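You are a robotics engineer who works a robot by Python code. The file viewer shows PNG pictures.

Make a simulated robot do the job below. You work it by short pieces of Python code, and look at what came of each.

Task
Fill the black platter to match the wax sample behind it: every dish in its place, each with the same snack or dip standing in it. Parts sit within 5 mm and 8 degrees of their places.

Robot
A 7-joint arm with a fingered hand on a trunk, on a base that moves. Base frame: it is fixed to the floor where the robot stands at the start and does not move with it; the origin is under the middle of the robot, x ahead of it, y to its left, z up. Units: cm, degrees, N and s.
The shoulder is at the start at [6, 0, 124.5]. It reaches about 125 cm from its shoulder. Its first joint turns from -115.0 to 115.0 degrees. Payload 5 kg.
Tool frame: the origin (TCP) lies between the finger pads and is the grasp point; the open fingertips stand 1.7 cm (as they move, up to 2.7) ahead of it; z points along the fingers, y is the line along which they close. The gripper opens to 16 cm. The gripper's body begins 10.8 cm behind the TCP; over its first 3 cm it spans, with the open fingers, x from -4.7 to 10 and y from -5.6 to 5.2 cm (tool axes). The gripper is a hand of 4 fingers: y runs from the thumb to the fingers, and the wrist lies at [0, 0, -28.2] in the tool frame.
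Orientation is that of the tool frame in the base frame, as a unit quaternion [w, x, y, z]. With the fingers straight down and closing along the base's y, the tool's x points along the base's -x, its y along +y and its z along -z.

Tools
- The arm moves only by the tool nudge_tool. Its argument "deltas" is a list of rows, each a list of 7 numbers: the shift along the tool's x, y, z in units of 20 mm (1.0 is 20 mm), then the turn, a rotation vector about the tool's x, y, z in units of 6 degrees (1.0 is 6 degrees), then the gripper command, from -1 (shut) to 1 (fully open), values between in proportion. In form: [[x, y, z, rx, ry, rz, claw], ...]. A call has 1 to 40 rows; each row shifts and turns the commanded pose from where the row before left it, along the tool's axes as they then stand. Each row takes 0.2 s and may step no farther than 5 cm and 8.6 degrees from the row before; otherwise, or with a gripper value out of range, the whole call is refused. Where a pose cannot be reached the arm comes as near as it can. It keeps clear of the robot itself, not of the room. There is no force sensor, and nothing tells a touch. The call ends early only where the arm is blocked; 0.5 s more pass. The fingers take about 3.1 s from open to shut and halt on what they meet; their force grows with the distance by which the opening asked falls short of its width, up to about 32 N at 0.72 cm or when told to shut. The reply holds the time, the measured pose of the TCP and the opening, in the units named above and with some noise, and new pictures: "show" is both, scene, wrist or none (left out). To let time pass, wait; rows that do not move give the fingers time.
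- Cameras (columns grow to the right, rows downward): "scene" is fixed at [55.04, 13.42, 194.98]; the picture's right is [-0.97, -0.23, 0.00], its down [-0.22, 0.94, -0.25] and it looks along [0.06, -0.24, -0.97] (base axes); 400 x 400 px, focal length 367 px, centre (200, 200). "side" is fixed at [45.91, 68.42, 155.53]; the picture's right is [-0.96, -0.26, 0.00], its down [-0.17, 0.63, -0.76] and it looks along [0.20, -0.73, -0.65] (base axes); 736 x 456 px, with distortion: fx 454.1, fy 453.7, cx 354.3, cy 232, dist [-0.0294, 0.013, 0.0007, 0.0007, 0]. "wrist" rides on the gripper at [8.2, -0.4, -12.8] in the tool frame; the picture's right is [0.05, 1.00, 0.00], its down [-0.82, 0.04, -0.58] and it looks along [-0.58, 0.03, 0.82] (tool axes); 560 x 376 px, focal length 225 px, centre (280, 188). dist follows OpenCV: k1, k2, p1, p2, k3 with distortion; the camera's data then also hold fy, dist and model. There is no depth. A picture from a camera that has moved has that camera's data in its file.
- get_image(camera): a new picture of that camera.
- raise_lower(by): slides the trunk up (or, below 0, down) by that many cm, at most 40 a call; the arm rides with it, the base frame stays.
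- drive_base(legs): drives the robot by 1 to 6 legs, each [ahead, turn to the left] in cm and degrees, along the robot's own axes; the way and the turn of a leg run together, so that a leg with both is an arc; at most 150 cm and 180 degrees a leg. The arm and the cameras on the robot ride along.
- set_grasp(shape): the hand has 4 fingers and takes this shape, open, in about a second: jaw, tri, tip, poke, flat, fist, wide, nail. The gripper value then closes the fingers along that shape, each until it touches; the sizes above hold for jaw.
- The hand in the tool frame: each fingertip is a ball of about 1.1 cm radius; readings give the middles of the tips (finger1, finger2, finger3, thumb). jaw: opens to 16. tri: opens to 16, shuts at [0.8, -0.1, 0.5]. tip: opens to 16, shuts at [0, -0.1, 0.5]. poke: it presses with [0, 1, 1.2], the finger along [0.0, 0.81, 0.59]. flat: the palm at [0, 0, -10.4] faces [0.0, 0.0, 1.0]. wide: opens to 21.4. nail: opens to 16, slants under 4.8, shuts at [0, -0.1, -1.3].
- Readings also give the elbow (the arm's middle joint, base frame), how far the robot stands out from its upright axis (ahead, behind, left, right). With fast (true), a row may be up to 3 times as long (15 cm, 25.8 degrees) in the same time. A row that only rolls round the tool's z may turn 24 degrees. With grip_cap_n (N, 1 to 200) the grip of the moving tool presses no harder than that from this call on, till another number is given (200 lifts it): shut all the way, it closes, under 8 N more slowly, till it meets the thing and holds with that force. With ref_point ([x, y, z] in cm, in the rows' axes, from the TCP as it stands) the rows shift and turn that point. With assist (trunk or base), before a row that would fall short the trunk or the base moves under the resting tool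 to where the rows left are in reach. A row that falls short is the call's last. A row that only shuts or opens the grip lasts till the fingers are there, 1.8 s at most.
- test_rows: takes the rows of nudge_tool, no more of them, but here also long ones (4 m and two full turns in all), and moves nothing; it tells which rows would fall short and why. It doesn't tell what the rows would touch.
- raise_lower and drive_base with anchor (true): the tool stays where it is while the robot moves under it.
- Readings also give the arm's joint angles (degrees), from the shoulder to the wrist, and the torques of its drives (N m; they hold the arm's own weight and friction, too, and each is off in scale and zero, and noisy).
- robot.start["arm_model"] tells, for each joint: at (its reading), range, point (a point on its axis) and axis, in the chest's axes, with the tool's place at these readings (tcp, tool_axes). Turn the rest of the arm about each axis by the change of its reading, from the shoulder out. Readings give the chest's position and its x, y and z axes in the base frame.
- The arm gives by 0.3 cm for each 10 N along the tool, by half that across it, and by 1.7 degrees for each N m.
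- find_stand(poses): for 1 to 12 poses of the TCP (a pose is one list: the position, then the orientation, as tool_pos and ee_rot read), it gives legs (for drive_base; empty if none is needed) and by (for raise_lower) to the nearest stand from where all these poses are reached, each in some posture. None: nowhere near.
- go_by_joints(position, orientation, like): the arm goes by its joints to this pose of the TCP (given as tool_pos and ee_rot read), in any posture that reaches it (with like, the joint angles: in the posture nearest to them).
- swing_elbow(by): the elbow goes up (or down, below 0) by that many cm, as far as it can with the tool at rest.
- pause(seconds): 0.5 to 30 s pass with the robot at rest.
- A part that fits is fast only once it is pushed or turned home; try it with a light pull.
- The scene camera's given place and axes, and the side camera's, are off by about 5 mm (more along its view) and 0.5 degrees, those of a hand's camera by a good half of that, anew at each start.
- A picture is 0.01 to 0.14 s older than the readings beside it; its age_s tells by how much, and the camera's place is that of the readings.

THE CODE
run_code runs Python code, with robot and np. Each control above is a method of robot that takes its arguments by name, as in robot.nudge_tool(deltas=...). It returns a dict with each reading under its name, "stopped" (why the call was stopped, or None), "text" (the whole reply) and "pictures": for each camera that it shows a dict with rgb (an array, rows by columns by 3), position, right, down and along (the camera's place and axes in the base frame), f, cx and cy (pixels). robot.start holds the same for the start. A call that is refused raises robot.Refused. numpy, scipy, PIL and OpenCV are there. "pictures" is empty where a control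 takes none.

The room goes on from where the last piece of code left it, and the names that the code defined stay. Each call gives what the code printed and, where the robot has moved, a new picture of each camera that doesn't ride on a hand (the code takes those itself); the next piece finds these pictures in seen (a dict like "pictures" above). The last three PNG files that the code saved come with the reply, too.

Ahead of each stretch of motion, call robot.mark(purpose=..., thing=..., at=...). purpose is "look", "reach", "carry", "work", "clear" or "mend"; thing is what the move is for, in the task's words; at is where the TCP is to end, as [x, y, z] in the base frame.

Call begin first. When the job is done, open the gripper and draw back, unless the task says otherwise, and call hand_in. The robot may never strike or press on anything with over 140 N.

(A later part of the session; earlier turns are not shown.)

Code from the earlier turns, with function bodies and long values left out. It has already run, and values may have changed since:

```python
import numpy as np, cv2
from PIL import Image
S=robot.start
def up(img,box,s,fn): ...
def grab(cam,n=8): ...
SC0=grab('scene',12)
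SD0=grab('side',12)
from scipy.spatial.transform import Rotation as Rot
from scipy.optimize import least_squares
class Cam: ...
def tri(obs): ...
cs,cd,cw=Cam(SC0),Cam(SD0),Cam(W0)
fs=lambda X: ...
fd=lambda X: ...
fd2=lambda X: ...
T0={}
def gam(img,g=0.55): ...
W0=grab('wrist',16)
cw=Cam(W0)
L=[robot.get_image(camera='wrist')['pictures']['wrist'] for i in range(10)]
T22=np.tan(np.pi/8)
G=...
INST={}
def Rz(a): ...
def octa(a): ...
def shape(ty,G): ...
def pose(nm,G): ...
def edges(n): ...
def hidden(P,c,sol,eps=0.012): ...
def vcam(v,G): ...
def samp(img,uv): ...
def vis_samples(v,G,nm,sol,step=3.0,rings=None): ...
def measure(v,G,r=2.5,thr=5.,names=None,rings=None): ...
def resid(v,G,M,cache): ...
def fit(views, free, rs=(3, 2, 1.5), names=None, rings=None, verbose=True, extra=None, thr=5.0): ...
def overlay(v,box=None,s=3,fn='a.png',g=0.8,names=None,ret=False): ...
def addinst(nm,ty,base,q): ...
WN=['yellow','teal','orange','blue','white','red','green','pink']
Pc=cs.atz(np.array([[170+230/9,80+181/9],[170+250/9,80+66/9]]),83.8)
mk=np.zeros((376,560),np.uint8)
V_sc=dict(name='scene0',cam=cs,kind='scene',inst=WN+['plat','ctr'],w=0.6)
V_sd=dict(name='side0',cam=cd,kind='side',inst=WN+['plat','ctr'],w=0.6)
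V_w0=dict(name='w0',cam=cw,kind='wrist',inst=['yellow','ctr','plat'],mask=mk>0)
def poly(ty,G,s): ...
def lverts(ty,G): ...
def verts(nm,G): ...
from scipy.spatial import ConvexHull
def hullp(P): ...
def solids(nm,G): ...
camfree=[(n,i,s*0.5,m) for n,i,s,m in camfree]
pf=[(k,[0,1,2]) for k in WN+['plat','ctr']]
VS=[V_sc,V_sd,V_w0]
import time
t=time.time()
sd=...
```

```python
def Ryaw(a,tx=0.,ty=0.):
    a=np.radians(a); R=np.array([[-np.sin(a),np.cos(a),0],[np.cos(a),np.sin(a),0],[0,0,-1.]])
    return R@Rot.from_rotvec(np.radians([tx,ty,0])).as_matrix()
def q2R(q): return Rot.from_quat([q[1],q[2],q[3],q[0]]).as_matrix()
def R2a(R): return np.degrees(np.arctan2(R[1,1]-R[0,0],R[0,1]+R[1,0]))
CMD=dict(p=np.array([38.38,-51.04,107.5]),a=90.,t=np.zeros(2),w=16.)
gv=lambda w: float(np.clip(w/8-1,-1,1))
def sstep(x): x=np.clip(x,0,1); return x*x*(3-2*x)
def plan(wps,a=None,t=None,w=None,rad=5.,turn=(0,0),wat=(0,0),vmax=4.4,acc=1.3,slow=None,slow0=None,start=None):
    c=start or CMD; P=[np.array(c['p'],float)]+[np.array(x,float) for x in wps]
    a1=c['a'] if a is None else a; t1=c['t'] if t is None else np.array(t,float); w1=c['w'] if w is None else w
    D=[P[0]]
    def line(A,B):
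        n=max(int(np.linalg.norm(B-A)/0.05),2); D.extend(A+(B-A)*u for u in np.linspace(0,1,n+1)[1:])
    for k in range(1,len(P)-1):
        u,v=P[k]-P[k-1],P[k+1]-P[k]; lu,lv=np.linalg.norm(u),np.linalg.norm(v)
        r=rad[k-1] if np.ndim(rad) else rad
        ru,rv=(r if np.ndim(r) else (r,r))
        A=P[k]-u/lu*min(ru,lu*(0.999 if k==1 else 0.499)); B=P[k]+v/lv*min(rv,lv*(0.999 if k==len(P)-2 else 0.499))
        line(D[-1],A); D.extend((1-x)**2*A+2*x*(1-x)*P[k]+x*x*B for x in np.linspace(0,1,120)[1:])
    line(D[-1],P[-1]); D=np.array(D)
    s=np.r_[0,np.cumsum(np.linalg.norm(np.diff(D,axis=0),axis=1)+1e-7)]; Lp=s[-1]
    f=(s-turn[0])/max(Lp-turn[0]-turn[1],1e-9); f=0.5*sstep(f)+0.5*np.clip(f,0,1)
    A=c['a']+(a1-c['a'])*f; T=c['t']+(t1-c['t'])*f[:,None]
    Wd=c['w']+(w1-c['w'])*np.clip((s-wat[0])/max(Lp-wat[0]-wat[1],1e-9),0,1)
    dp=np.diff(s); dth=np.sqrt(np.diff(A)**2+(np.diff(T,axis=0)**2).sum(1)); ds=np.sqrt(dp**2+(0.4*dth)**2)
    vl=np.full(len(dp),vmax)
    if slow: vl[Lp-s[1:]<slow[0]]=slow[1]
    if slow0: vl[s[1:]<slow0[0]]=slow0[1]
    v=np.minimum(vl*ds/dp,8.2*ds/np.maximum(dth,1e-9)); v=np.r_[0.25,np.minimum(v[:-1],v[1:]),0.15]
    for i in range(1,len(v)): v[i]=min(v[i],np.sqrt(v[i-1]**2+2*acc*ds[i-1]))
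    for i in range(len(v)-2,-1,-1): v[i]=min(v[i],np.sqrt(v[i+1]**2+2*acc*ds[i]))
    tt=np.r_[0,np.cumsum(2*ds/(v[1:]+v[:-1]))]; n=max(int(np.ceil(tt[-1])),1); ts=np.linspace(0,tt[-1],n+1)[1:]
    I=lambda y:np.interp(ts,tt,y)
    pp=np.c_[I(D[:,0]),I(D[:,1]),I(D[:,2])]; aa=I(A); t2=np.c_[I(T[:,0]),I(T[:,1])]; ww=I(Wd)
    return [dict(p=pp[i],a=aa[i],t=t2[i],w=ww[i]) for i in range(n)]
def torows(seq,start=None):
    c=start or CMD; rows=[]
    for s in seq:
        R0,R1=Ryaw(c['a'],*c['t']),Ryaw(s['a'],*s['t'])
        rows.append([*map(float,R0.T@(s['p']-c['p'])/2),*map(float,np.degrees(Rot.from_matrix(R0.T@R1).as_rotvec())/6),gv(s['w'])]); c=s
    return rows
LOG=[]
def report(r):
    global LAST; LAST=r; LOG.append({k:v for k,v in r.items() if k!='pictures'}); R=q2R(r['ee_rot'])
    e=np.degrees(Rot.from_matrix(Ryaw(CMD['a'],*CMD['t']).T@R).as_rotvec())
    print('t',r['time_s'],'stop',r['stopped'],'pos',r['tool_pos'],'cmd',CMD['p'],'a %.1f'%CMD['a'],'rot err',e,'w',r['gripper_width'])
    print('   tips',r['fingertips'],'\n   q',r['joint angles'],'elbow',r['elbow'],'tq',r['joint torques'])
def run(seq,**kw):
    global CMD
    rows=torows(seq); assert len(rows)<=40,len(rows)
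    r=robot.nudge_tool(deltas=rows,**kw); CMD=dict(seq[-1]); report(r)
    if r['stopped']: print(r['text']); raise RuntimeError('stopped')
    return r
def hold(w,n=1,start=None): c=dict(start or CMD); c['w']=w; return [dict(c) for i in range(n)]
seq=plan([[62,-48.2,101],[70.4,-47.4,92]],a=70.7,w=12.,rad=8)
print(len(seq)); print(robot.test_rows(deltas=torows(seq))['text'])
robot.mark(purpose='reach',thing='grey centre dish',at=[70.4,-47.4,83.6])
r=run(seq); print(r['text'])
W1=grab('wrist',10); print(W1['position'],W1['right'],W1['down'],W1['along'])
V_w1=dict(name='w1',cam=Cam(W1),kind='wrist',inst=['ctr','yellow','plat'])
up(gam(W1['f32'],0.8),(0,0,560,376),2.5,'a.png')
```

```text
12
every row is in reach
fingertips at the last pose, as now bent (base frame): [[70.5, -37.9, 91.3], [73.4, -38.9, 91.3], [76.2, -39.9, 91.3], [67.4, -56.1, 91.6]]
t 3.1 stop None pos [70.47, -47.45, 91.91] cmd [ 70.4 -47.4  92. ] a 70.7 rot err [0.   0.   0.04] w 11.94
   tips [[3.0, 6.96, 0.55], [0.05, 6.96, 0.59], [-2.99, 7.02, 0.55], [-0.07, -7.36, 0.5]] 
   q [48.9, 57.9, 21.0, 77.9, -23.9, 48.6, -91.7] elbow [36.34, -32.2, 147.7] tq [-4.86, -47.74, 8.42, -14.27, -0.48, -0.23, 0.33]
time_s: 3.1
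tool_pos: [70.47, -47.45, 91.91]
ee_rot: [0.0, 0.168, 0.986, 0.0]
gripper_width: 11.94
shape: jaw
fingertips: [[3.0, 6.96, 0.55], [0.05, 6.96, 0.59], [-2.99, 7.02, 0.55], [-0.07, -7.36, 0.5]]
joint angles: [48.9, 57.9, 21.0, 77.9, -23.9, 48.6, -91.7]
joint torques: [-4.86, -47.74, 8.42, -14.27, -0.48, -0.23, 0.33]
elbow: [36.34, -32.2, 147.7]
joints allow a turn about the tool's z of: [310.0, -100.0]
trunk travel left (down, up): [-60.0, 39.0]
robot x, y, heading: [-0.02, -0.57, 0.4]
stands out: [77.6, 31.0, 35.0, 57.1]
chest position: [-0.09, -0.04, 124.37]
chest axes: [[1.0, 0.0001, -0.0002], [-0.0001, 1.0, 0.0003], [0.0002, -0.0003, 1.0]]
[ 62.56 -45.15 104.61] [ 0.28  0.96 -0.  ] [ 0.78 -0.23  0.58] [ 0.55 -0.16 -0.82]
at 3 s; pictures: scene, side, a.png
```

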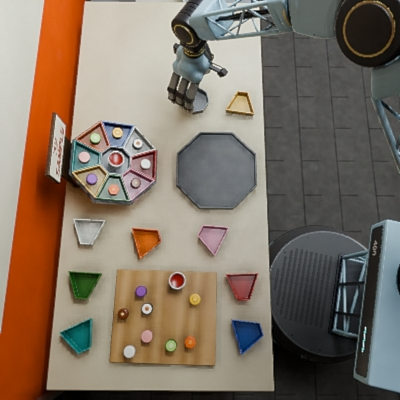

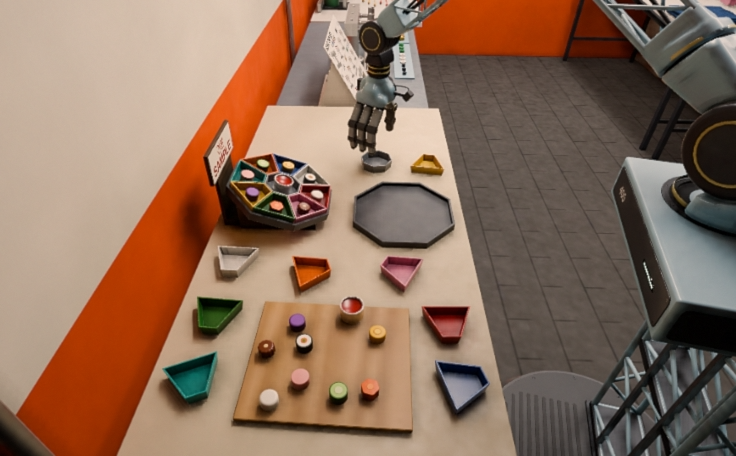

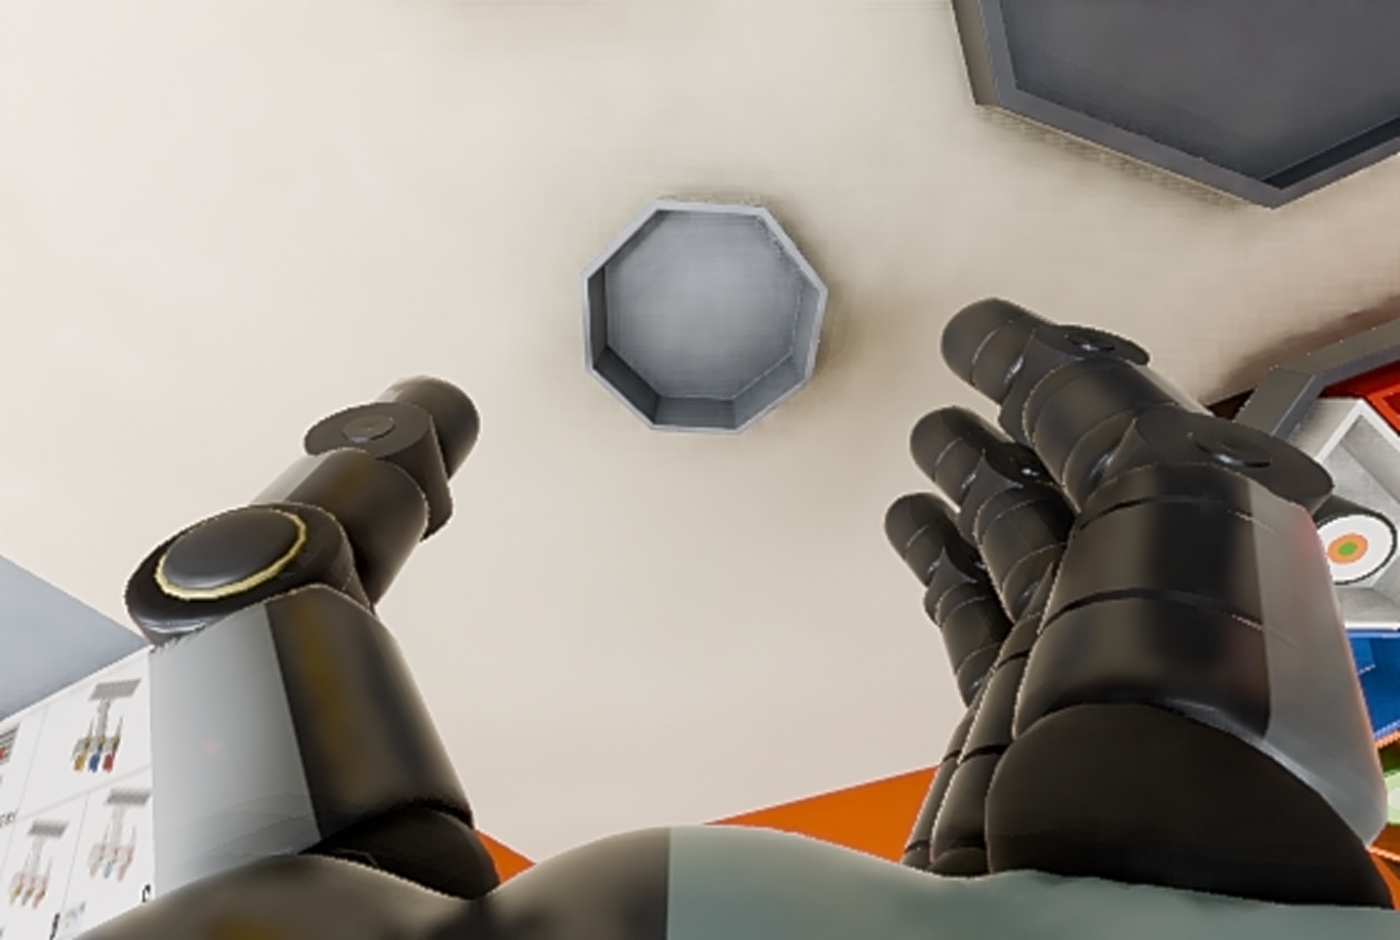

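```python
from scipy.spatial import cKDTree
def measure(v,G,r=2.5,thr=5.,names=None,rings=None):
    sol=sum([solids(n,G) for n in v['inst']],[]); img=v['cam'].img; out={}
    allS={nm:vis_samples(v,G,nm,sol) for nm in v['inst']}
    ok_=[(k,nm) for k,nm in enumerate(v['inst']) if allS[nm] is not None and len(allS[nm][0])]
    if not ok_: return out
    AU=np.vstack([allS[nm][4] for k,nm in ok_]); AT=np.vstack([allS[nm][5] for k,nm in ok_])
    AI=np.concatenate([k*10000+allS[nm][0]*100+allS[nm][1] for k,nm in ok_]); tree=cKDTree(AU)
    for kk,nm in ok_:
        if names is not None and nm not in names: continue
        ia,ib,la,rg,uv,t=allS[nm]; n=np.c_[-t[:,1],t[:,0]]; o=np.arange(-r-1,r+1.01,0.25); me=kk*10000+ia*100+ib
        # room on each side up to half way to the next model edge
        lo=np.full(len(uv),-r*1.0); hi=-lo
        _,J=tree.query(uv,k=min(16,len(AU)))
        J=J.reshape(len(uv),-1); d=AU[J]-uv[:,None]; dn=(d*n[:,None]).sum(2); dt=(d*t[:,None]).sum(2)
        oth=(AI[J]!=me[:,None])&(np.abs(dt)<2.6)&(np.abs((AT[J]*t[:,None]).sum(2))>0.8)
        gp_=np.where(oth&(dn>0),dn,99).min(1); gm_=np.where(oth&(dn<=0),-dn,99).min(1)
        hi=np.minimum(hi,gp_/2); lo=np.maximum(lo,-gm_/2); gap=np.minimum(gp_,gm_)
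        pr=np.mean([samp(img,uv[:,None]+n[:,None]*o[None,:,None]+t[:,None]*k) for k in(-1,0,1)],0)
        g=np.linalg.norm(pr[:,4:]-pr[:,:-4],axis=2)/np.sqrt(3); oo=o[2:-2]
        pk=(g[:,1:-1]>=g[:,:-2])&(g[:,1:-1]>g[:,2:])&(oo[1:-1]>lo[:,None])&(oo[1:-1]<hi[:,None])
        sc=np.where(pk,g[:,1:-1]*np.exp(-0.5*(oo[1:-1]/(0.6*r))**2),0)
        j=sc.argmax(1)+1; k=np.arange(len(j)); g0,gm,gp=g[k,j],g[k,j-1],g[k,j+1]
        off=oo[j]+0.25*np.clip(0.5*(gm-gp)/(gm-2*g0+gp-1e-6),-1,1)
        ok=(sc.max(1)>0)&(g0>thr)&(np.abs(off)<r)
        if rings is not None: ok&=np.isin(rg,rings)
        w=np.clip(g0/20,0.3,1)*np.where(gap<1.5,0.4,1)
        if ok.sum(): out[nm]=dict(ia=ia[ok],ib=ib[ok],la=la[ok],rg=rg[ok],q=(uv+n*off[:,None])[ok],n=n[ok],w=w[ok])
    return out
# mount of the wrist camera as given
am=S['arm_model']; Rt0=np.array(am['tool_axes']).T
c0,c1=V_w0['cam'],V_w1['cam']
Rt0=Ryaw(90.0,0,0); Rt0=np.array([[-1,0,0.0001],[0,1,-0.0014],[-0.0001,-0.0014,-1]]).T
print(Rt0.T@c0.R.T); print(Ryaw(70.7).T@c1.R.T)
MR=Rt0.T@c0.R.T; U,_,Vt=np.linalg.svd(MR); MR=U@Vt
np.set_printoptions(precision=3,suppress=True,linewidth=160)
print(Rt0.T@(c0.p-np.array(S['tool_pos'])),Rt0.T@(c0.p-np.array(am['tcp'])-[0,0,124.47]))
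Rt1=c1.R.T@MR.T; print(Rt1.T@(c1.p-np.array(r['tool_pos'])),Rt1.T@(c1.p-CMD['p']),R2a(Rt1),Rt1[:,2])
G['dd'][:]=[0.25,2.35,0.25]; G['cd'][0]=4.4; G['pd'][:]=[12.85,0.5,1.5,0.6]; G['tp'][:]=[0.25,0.2,0,0]
mk=np.zeros((376,560),np.uint8); mk[115:,370:]=1; V_w1['mask']=mk>0
a=overlay(V_w1,(220,65,345,190),7,ret=True); b=overlay(V_w1,(370,0,560,125),7,ret=True)
Image.fromarray(a).save('a.png'); Image.fromarray(b).save('b.png')
up(gam(W1['f32'],0.8),(220,65,345,190),8,'c.png')
```

```text
[[ 0.05 -0.82 -0.58]
 [ 1.    0.04  0.03]
 [-0.   -0.58  0.82]]
[[ 0.05 -0.82 -0.58]
 [ 1.    0.04  0.03]
 [ 0.   -0.58  0.82]]
[  8.101  -0.488 -12.809] [  8.191  -0.538 -12.788]
[  8.222  -0.45  -12.702] [  8.14   -0.474 -12.612] 70.76347775950964 [-0.    -0.001 -1.   ]
at 3 s; pictures: a.png, b.png, c.png
```

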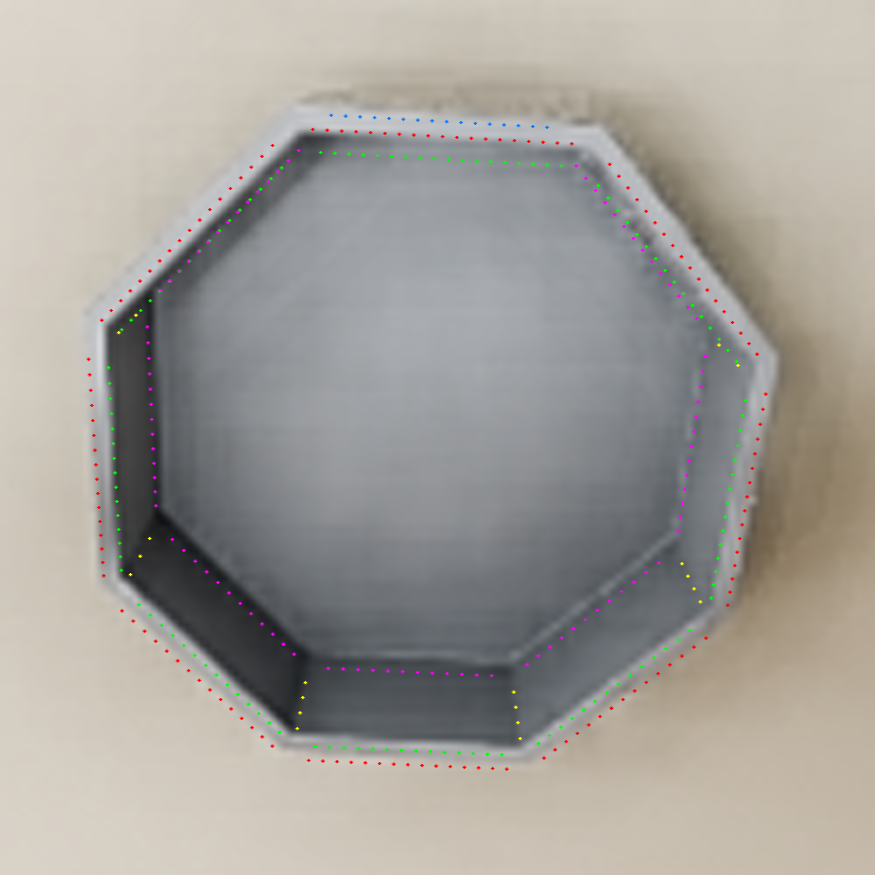

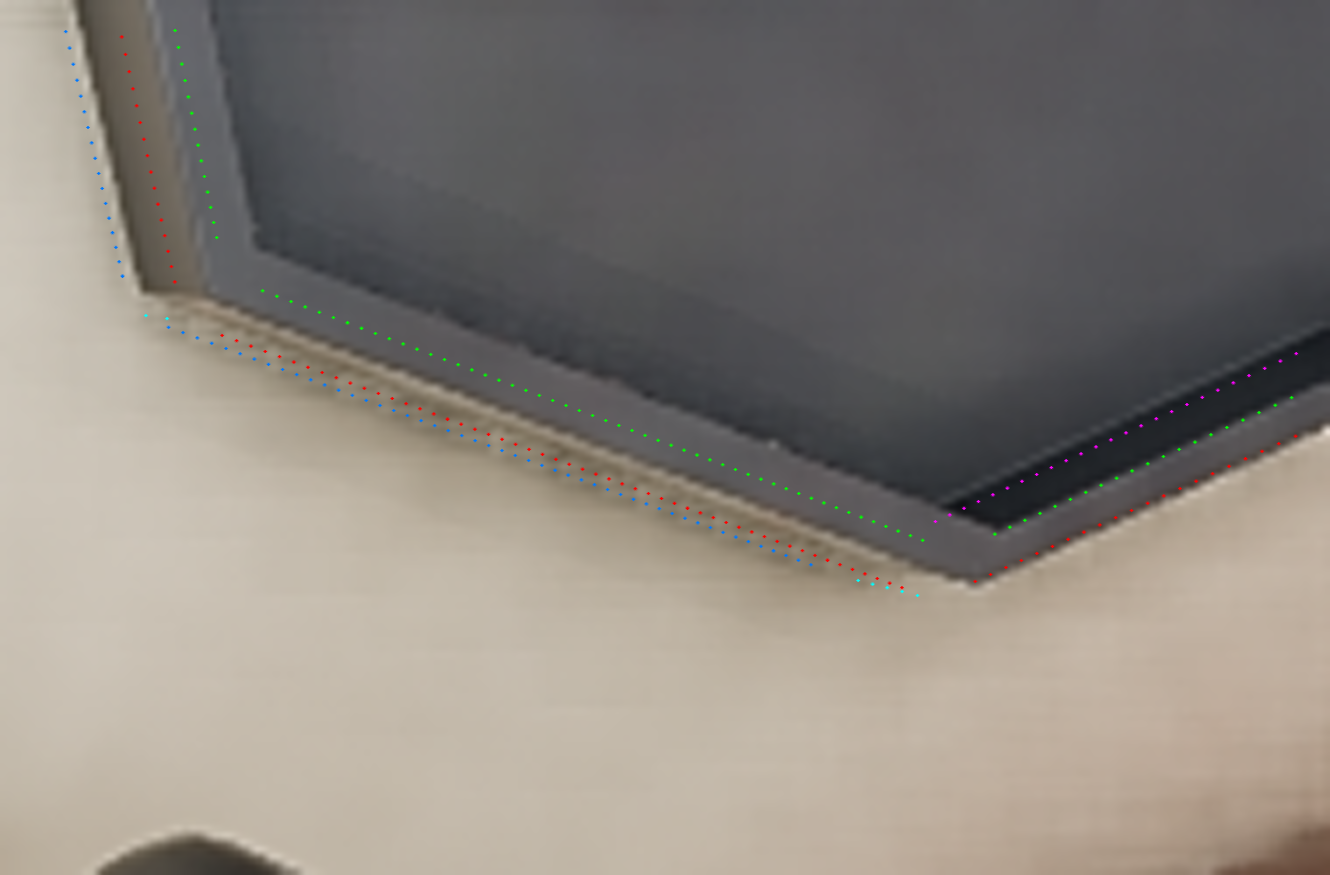

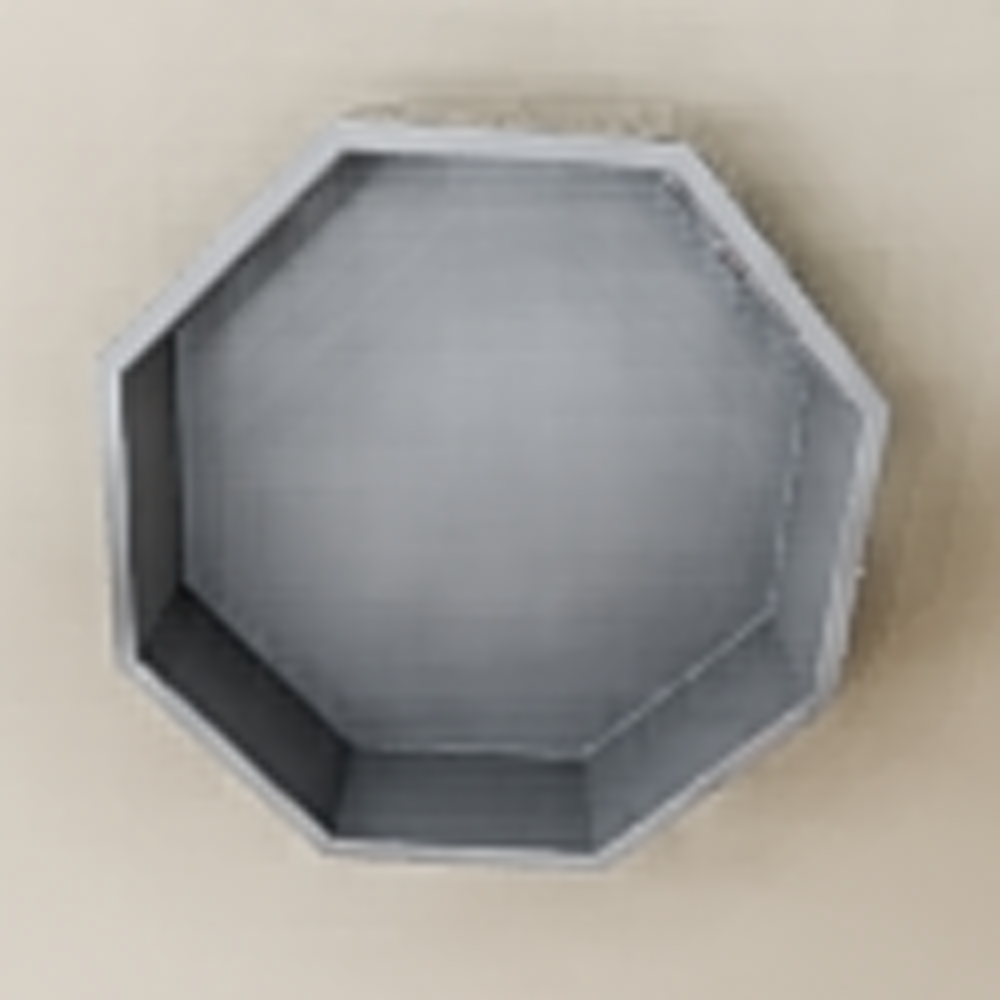

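```python
MP=np.array([8.17,-0.45,-12.77])
def toolpose(cam):
    Rt=cam.R.T@MR.T; return Rt,cam.p-Rt@MP
def tips(w,shape_='jaw'): return [(np.array([x,w/2+1.1,0.6]),1.1) for x in(3,0,-3)]+[(np.array([0,-w/2-1.3,0.4]),1.3)]
def balloutline(c,C,rho,n=72):
    d=C-c.p; L=np.linalg.norm(d); d/=L; u=np.cross(d,[0.3,0.2,1.]); u/=np.linalg.norm(u); v=np.cross(d,u); an=np.linspace(0,2*np.pi,n,endpoint=False)
    return c.proj(C-d*rho*rho/L+rho*np.sqrt(1-(rho/L)**2)*(np.cos(an)[:,None]*u+np.sin(an)[:,None]*v))
def showballs(v,T,box,s,g=0.6):
    c=vcam(v,G); Rt,pt=toolpose(vcam_j(v,G)); x0,y0,x1,y1=box
    im=cv2.resize(gam(c.img,g)[y0:y1,x0:x1],None,fx=s,fy=s,interpolation=cv2.INTER_CUBIC).copy()
    for C,rho in T:
        for u in balloutline(c,pt+Rt@C,rho): cv2.circle(im,(int(((u[0]-x0)*s-0.5)*16),int(((u[1]-y0)*s-0.5)*16)),18,(255,0,0),-1,cv2.LINE_AA,4)
    return im
def vcam_j(v,G):
    H=dict(G); H[v['kind']]=np.zeros(6); return vcam(v,H)
def addjit(v): v['jit']='j_'+v['name']; G[v['jit']]=np.zeros(6)
addjit(V_w0); addjit(V_w1)
def jfree(vs): return sum([[(v['jit'],[0,1,2],0.04,0),(v['jit'],[3,4,5],0.04,0)] for v in vs if 'jit' in v],[])
PTS=[]
def addpts(v,nm,ring,uvs,off,s):
    c=vcam(v,G); V=verts(nm,G); n=len(V)//4; U=c.proj(V[ring*n:(ring+1)*n])
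    for q in uvs:
        q=np.array(off)+np.array(q)/s; PTS.append((v,nm,ring*n+np.linalg.norm(U-q,axis=1).argmin(),q))
addpts(V_w1,'ctr',0,[(338,120),(684,144),(889,404),(836,686),(608,868),(322,853),(115,668),(100,358)],(220,65),8)
addpts(V_w1,'ctr',1,[(346,152),(672,174),(858,409),(815,682),(596,853),(333,836),(138,658),(121,372)],(220,65),8)
addpts(V_w1,'ctr',3,[(184,582),(355,747),(587,757),(776,610)],(220,65),8)
addpts(V_w1,'plat',0,[(207,295),(975,585)],(370,0),7); addpts(V_w1,'plat',1,[(256,246),(995,527)],(370,0),7); addpts(V_w1,'plat',2,[(141,292)],(370,0),7)
def ptres(H,w=2.):
    cache={}; 
    return np.concatenate([(vcam(v,H).proj(cache.setdefault(nm,None) if False else verts(nm,H)[i])-q)*w for v,nm,i,q in PTS])
VS=[V_sc,V_sd,V_w0,V_w1]; V_sc['w']=V_sd['w']=0.4
pf2=[(k,[0,1,2]) for k in ['yellow','plat','ctr']]
dimfree=[('zt',[0]),('wd',[0,1]),('dd',[0,1,2],0.3),('cd',[0]),('pd',[0,1,2,3],0.5),('tp',[0,1,2,3],0.3)]
t=time.time()
fit([V_w0,V_w1],camfree[4:]+jfree(VS)+pf2+[('zt',[0])],rs=(2.5,2),extra=ptres)
print(G['zt'],G['wrist'],G['ctr'],G['plat'])
sd=fit([V_w0,V_w1],camfree[4:]+jfree(VS)+pf2+dimfree,rs=(2,1.5,1.2),extra=ptres)
for k in G: print(k,G[k])
print(time.time()-t, sd[('zt',0)])
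a=overlay(V_w1,(220,65,345,190),5,ret=True); b=overlay(V_w1,(370,0,560,125),5,ret=True)
Image.fromarray(np.hstack([a,b])).save('a.png'); overlay(V_w0,(245,130,410,265),7,'b.png')
Image.fromarray(np.vstack([np.hstack([showballs(V_w1,tips(12),(120,110,220,240),5),showballs(V_w1,tips(12),(340,110,460,240),5)]),np.hstack([showballs(V_w0,tips(16),(90,110,190,240),5),showballs(V_w0,tips(16),(360,110,480,240),5)])])).save('c.png')
```

```text
w0 300 med|e| 0.15; w1 451 med|e| 0.31; 
[82.095] [ 0.121  0.063  0.044 -0.059  0.006  0.237] [ 70.28  -47.285  70.793   0.      0.      0.   ] [ 58.064 -25.029  12.845   0.      0.      0.   ]
w0 295 med|e| 0.08; w1 443 med|e| 0.16; 
scene [ 0.093 -0.043 -0.081 -0.009 -0.186  0.096]
side [-0.038 -0.048  0.007 -0.137 -0.056  0.001]
wrist [ 0.027  0.039  0.027 -0.053 -0.121  0.027]
zt [82.199]
wd [4.912 7.494 0.414]
dd [0.272 2.347 0.288]
cd [4.378]
pd [12.757  0.565  1.847  0.673]
yellow [ 54.82 -46.19  94.13   0.     0.     0.  ]
teal [ 87.398  30.304 -52.179   0.      0.      0.   ]
orange [76.828  3.592 30.948  0.     0.     0.   ]
blue [41.793 22.844 28.9    0.     0.     0.   ]
white [ 92.605   0.071 -79.301   0.      0.      0.   ]
red [ 43.816   5.229 -74.623   0.      0.      0.   ]
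green [ 89.134  15.356 -80.578   0.      0.      0.   ]
pink [ 51.539  -2.823 165.622   0.      0.      0.   ]
plat [ 58.057 -25.284  12.708   0.      0.      0.   ]
ctr [ 70.183 -47.271  70.661   0.      0.      0.   ]
tp [ 0.224  0.247  0.037 -0.04 ]
j_w0 [ 0.011 -0.006  0.002 -0.006 -0.01   0.003]
j_w1 [-0.009  0.009  0.     0.003  0.001 -0.001]
15.083703517913818 0.212034706967498
at 3 s; pictures: a.png, b.png, c.png
```

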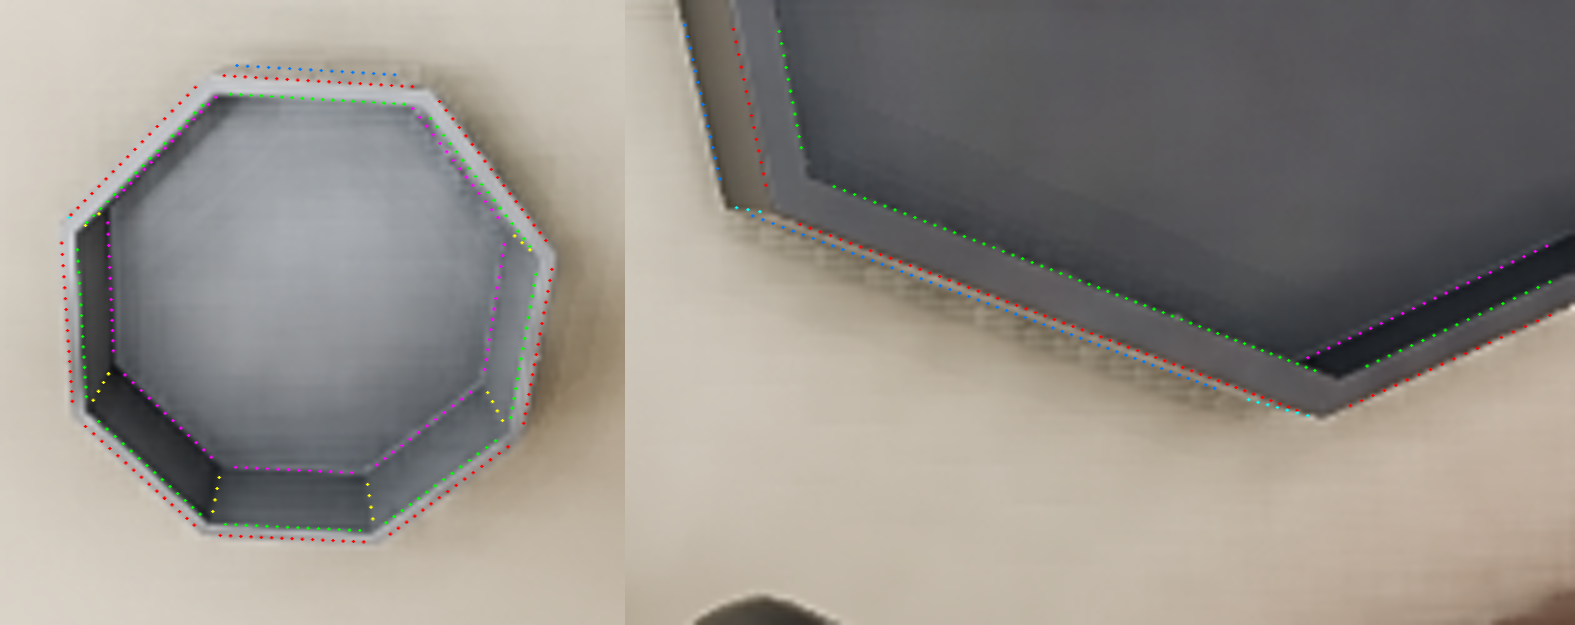

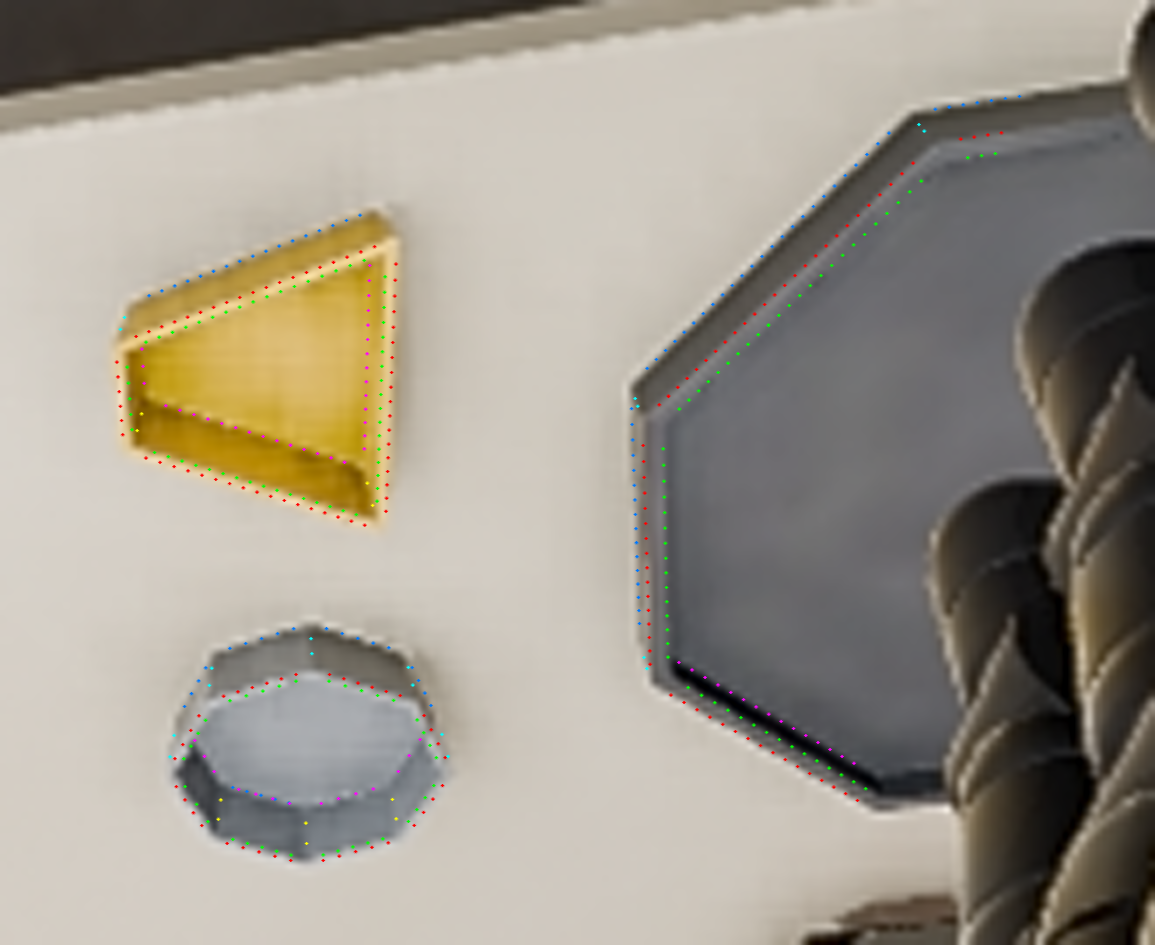

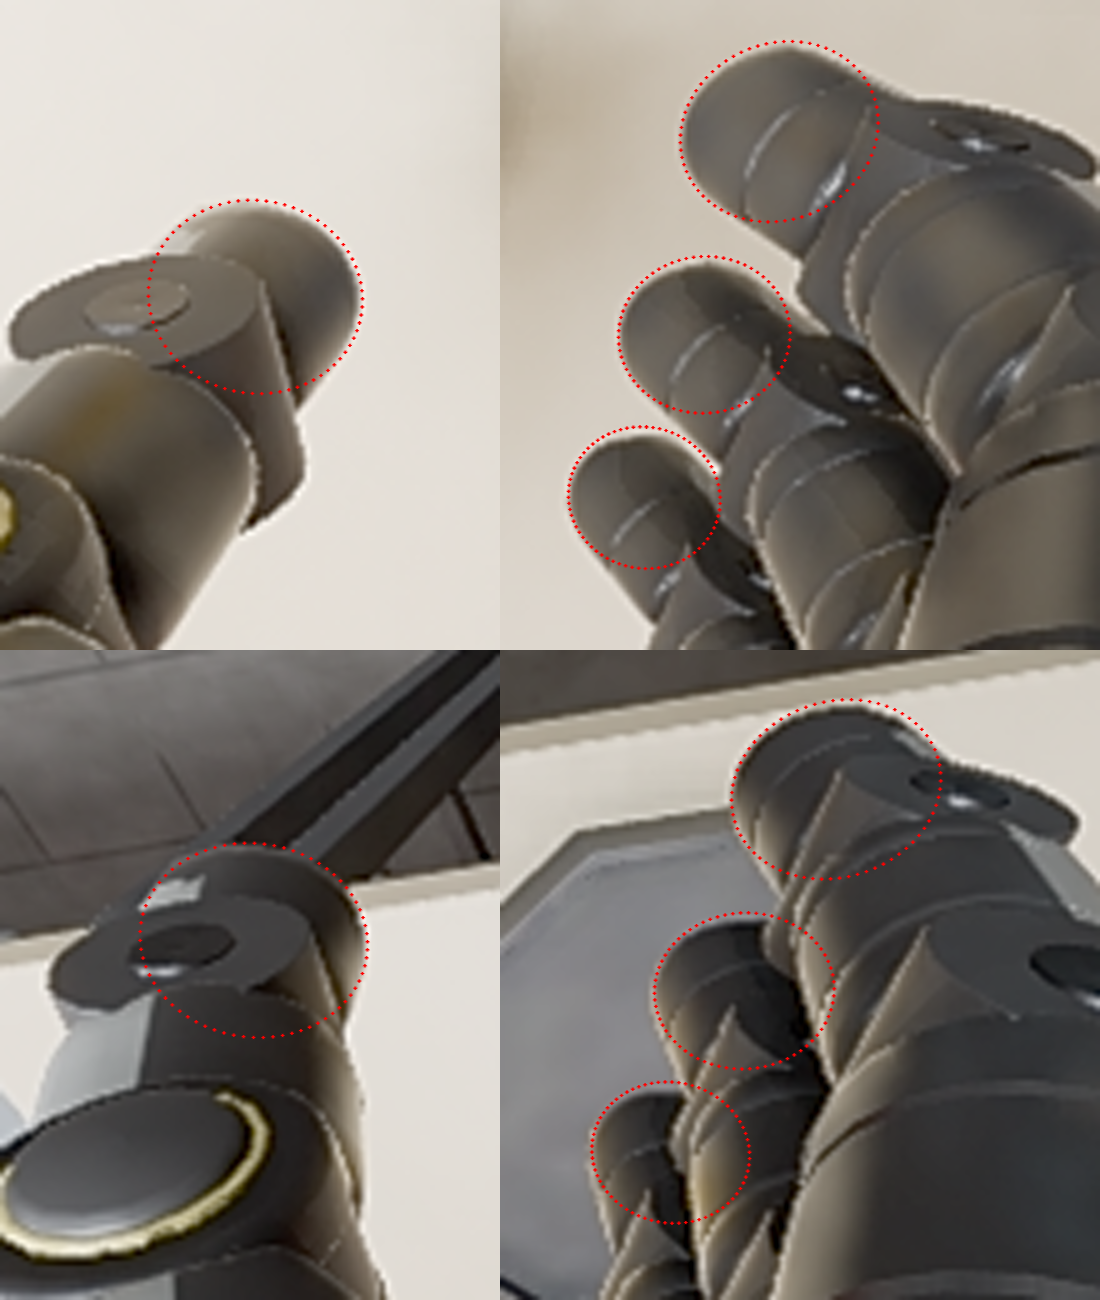

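```python
def wview(name,inst,n=10):
    W=grab('wrist',n); v=dict(name=name,cam=Cam(W),kind='wrist',inst=list(inst),cmd=dict(CMD),read={k:x for k,x in LAST.items() if k not in('pictures','text')}); addjit(v); ALLV[name]=v
    Rt,pt=toolpose(v['cam']); print(name,'tool from cam',pt,'-cmd',pt-CMD['p'],'-read',pt-np.array(LAST['tool_pos']),'rot',np.degrees(Rot.from_matrix(Ryaw(CMD['a'],*CMD['t']).T@Rt).as_rotvec()))
    return v
ALLV={'w0':V_w0,'w1':V_w1}
tgt=np.array([70.18,-47.27,84.5])
robot.mark(purpose='reach',thing='grey centre dish',at=list(tgt))
seq=plan([tgt],a=70.7,w=10.4,vmax=2.5,slow=(1.5,1.0))
seq+=hold(0,2,seq[-1])
run(seq,grip_cap_n=10)
V_w2=wview('w2',['ctr','plat'])
overlay(V_w2,None,2.5,'a.png')
```

```text
t 9.2 stop None pos [70.31, -47.39, 84.45] cmd [ 70.18 -47.27  84.5 ] a 70.7 rot err [0.    0.    0.039] w 0.0
   tips [[3.04, 0.26, 0.47], [0.01, 0.82, 0.67], [-3.03, 0.3, 0.41], [-0.04, -0.95, 0.38]] 
   q [47.8, 63.6, 19.2, 76.6, -25.1, 44.0, -91.0] elbow [38.01, -33.73, 143.19] tq [-2.27, -47.85, 8.33, -12.72, -0.59, -0.14, 0.28]
w2 tool from cam [ 70.321 -47.364  84.452] -cmd [ 0.141 -0.094 -0.048] -read [0.011 0.026 0.002] rot [ 0.089 -0.021 -0.083]
at 9 s; pictures: scene, side, a.png
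```

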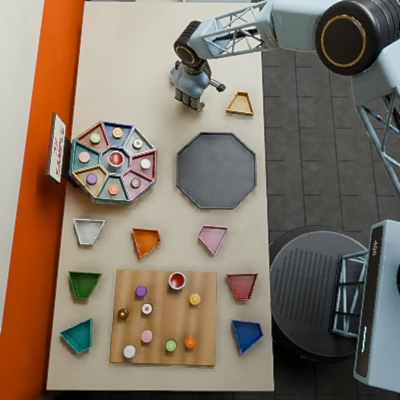

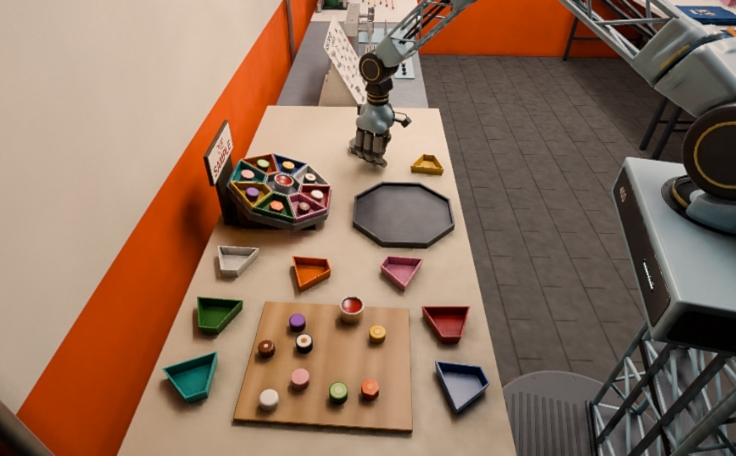

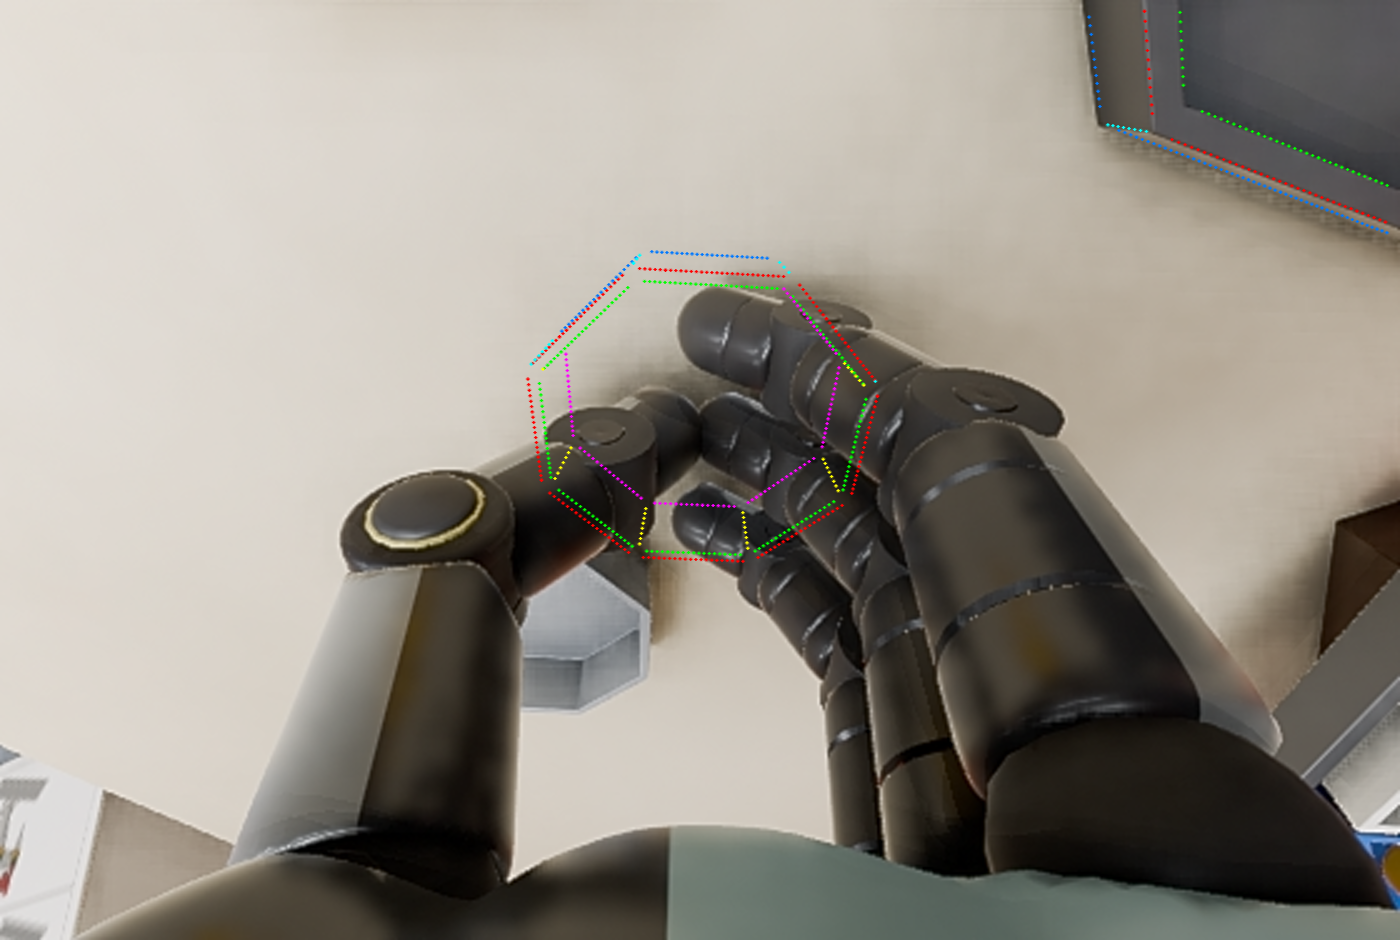

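```python
print(LAST['text'])
SC=grab('scene',6); SD=grab('side',6)
a=cv2.resize(gam(SD['f32'],0.7)[80:190,330:440],None,fx=7,fy=7,interpolation=cv2.INTER_CUBIC)
b=cv2.resize(gam(SC['f32'],0.7)[25:135,145:255],None,fx=7,fy=7,interpolation=cv2.INTER_CUBIC)
Image.fromarray(np.hstack([a,b])).save('b.png')
up(gam(V_w2['cam'].img,0.7),(180,100,380,300),6,'c.png')
```

```text
time_s: 9.2
tool_pos: [70.31, -47.39, 84.45]
ee_rot: [0.0, 0.168, 0.986, 0.0]
gripper_width: 0.0
shape: jaw
fingertips: [[3.04, 0.26, 0.47], [0.01, 0.82, 0.67], [-3.03, 0.3, 0.41], [-0.04, -0.95, 0.38]]
joint angles: [47.8, 63.6, 19.2, 76.6, -25.1, 44.0, -91.0]
joint torques: [-2.27, -47.85, 8.33, -12.72, -0.59, -0.14, 0.28]
elbow: [38.01, -33.73, 143.19]
joints allow a turn about the tool's z of: [310.0, -100.0]
trunk travel left (down, up): [-60.0, 39.0]
robot x, y, heading: [-0.02, -0.57, 0.4]
stands out: [76.9, 31.0, 35.0, 54.3]
chest position: [-0.1, -0.03, 124.37]
chest axes: [[1.0, 0.0, -0.0001], [0.0, 1.0, 0.0002], [0.0001, -0.0002, 1.0]]
at 9 s; pictures: b.png, c.png
```

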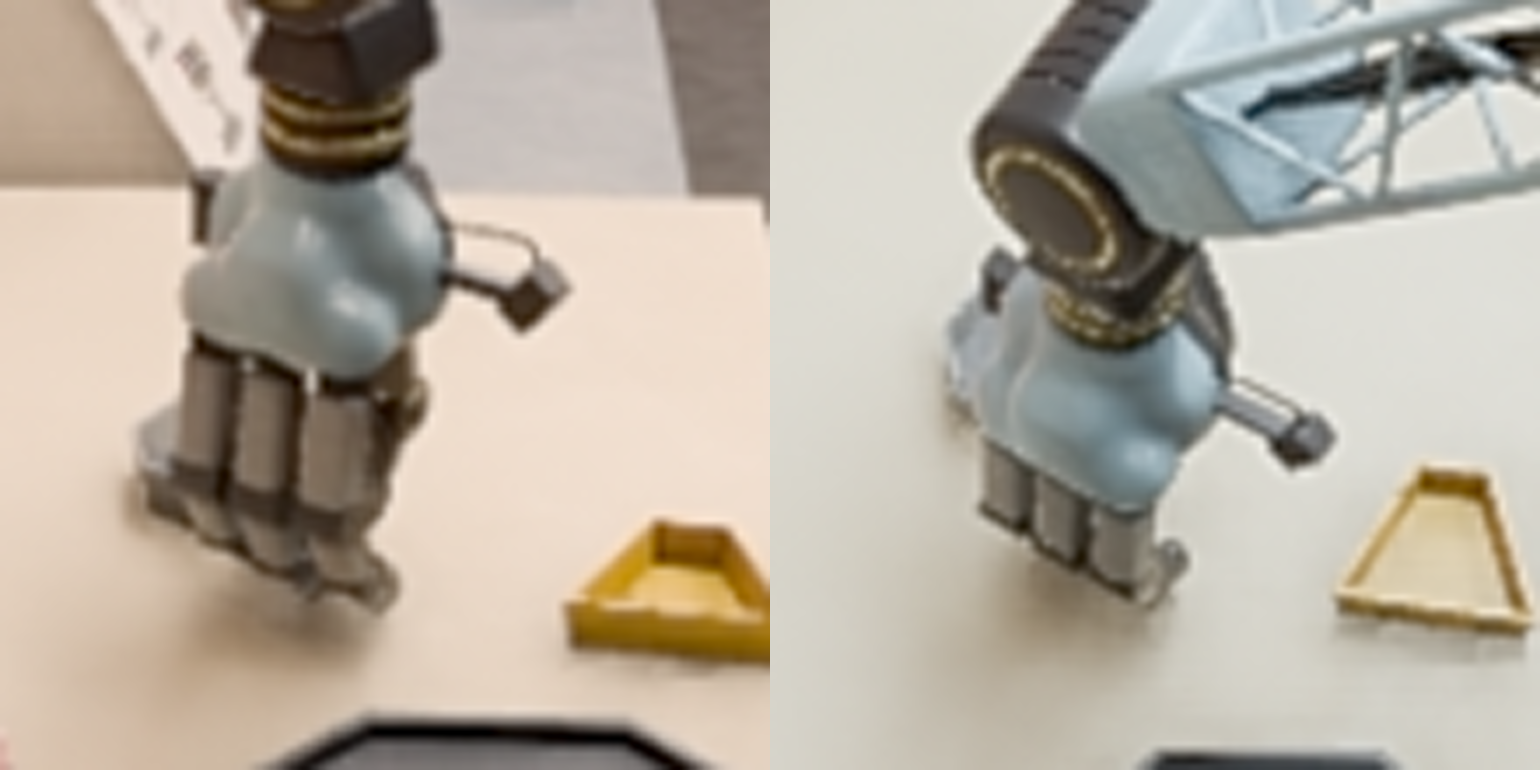

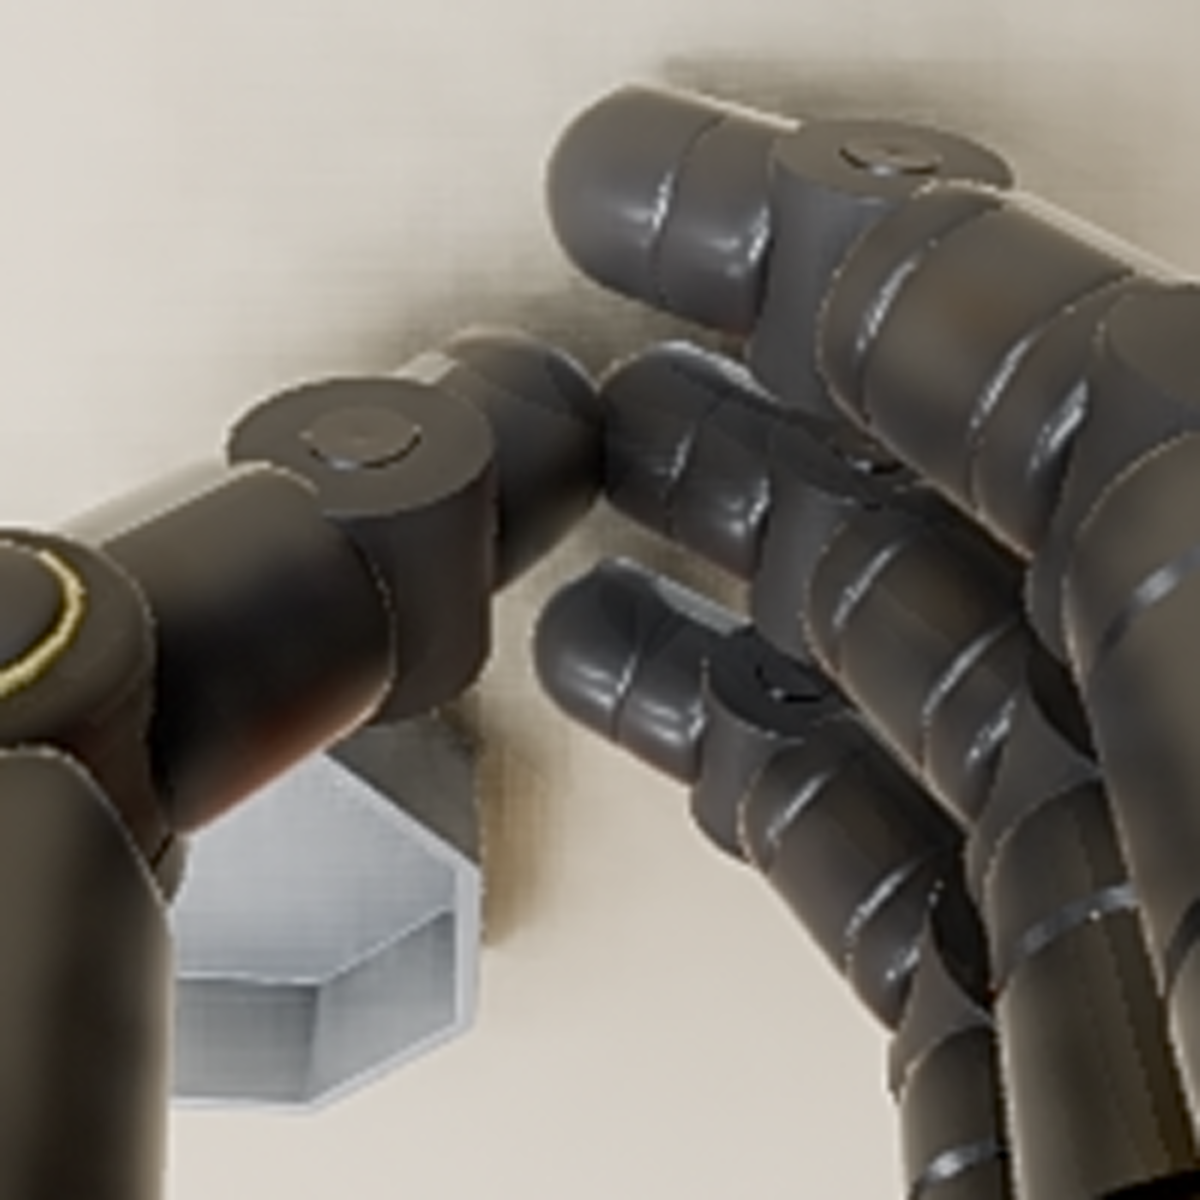

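```python
c=vcam(V_w2,G); Rt,pt=toolpose(vcam_j(V_w2,G))
def onx(v,uv,x):
    c=vcam(v,G); Rt,pt=toolpose(vcam_j(v,G)); o=Rt.T@(c.p-pt); d=Rt.T@c.ray(np.array(uv,float)); return o+d*(x-o[0])/d[0]
print('shut f1 DIP',onx(V_w2,(328.3,125.3),4.25),'PIP',onx(V_w2,(394,158.8),4.4),'thumb',onx(V_w2,(240.3,172),1.5),onx(V_w2,(170,203),1.8))
print('12 f1 DIP',onx(V_w1,(1090/2.5,340/2.5),4.25),'PIP',onx(V_w1,(1230/2.5,450/2.5),4.4),'thumb',onx(V_w1,(369/2.5,428/2.5),1.5),onx(V_w1,(230/2.5,547/2.5),1.8))
P=c.atz(np.array([180,100])+np.array([(482,868),(472,1027),(318,1109)])/6,84.55); print(P,np.linalg.norm(np.diff(P,axis=0),axis=1))
e=(P[1]-P[0])[:2]; n=np.array([e[1],-e[0]]); n/=np.linalg.norm(n); n*=np.sign(n@(P[1]-P[2])[:2]); cc=(P[0]+P[1])[:2]/2-n*G['cd'][0]
addinst('ctr1','ctr','table',[*cc,np.degrees(np.arctan2(n[1],n[0]))]); print(G['ctr1'])
V_w2['inst']=['ctr1','plat']
mk=np.zeros((376,560),np.uint8); cv2.fillPoly(mk,[np.array([(0,376),(0,150),(215,150),(270,108),(350,112),(430,145),(560,300),(560,376),(322,376),(322,270),(268,222),(262,216),(236,224),(212,241),(211,376)])],1); V_w2['mask']=mk>0
fit([V_w2],[('ctr1',[0,1,2])],rs=(3,2,1.5),names=['ctr1']); print(G['ctr1'],Rt.T@(np.r_[G['ctr1'][:2],84.55]-pt))
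overlay(V_w2,(180,190,290,300),8,'a.png')
```

```text
shut f1 DIP [ 4.25   2.269 -1.549] PIP [ 4.4    4.043 -5.294] thumb [ 1.5   -2.279 -1.981] [ 1.8   -4.802 -5.251]
12 f1 DIP [ 4.25   7.452 -2.31 ] PIP [ 4.4    6.837 -6.522] thumb [ 1.5   -7.215 -2.311] [ 1.8   -7.322 -6.37 ]
[[ 76.23  -50.781  84.55 ]
 [ 79.669 -52.139  84.55 ]
 [ 81.076 -55.324  84.55 ]] [3.698 3.482]
[ 76.342 -55.531  68.453   0.      0.      0.   ]
w2 91 med|e| 0.13; 
[ 76.416 -55.534  68.994   0.      0.      0.   ] [-8.444 -5.708 -0.086]
at 9 s; pictures: a.png
```

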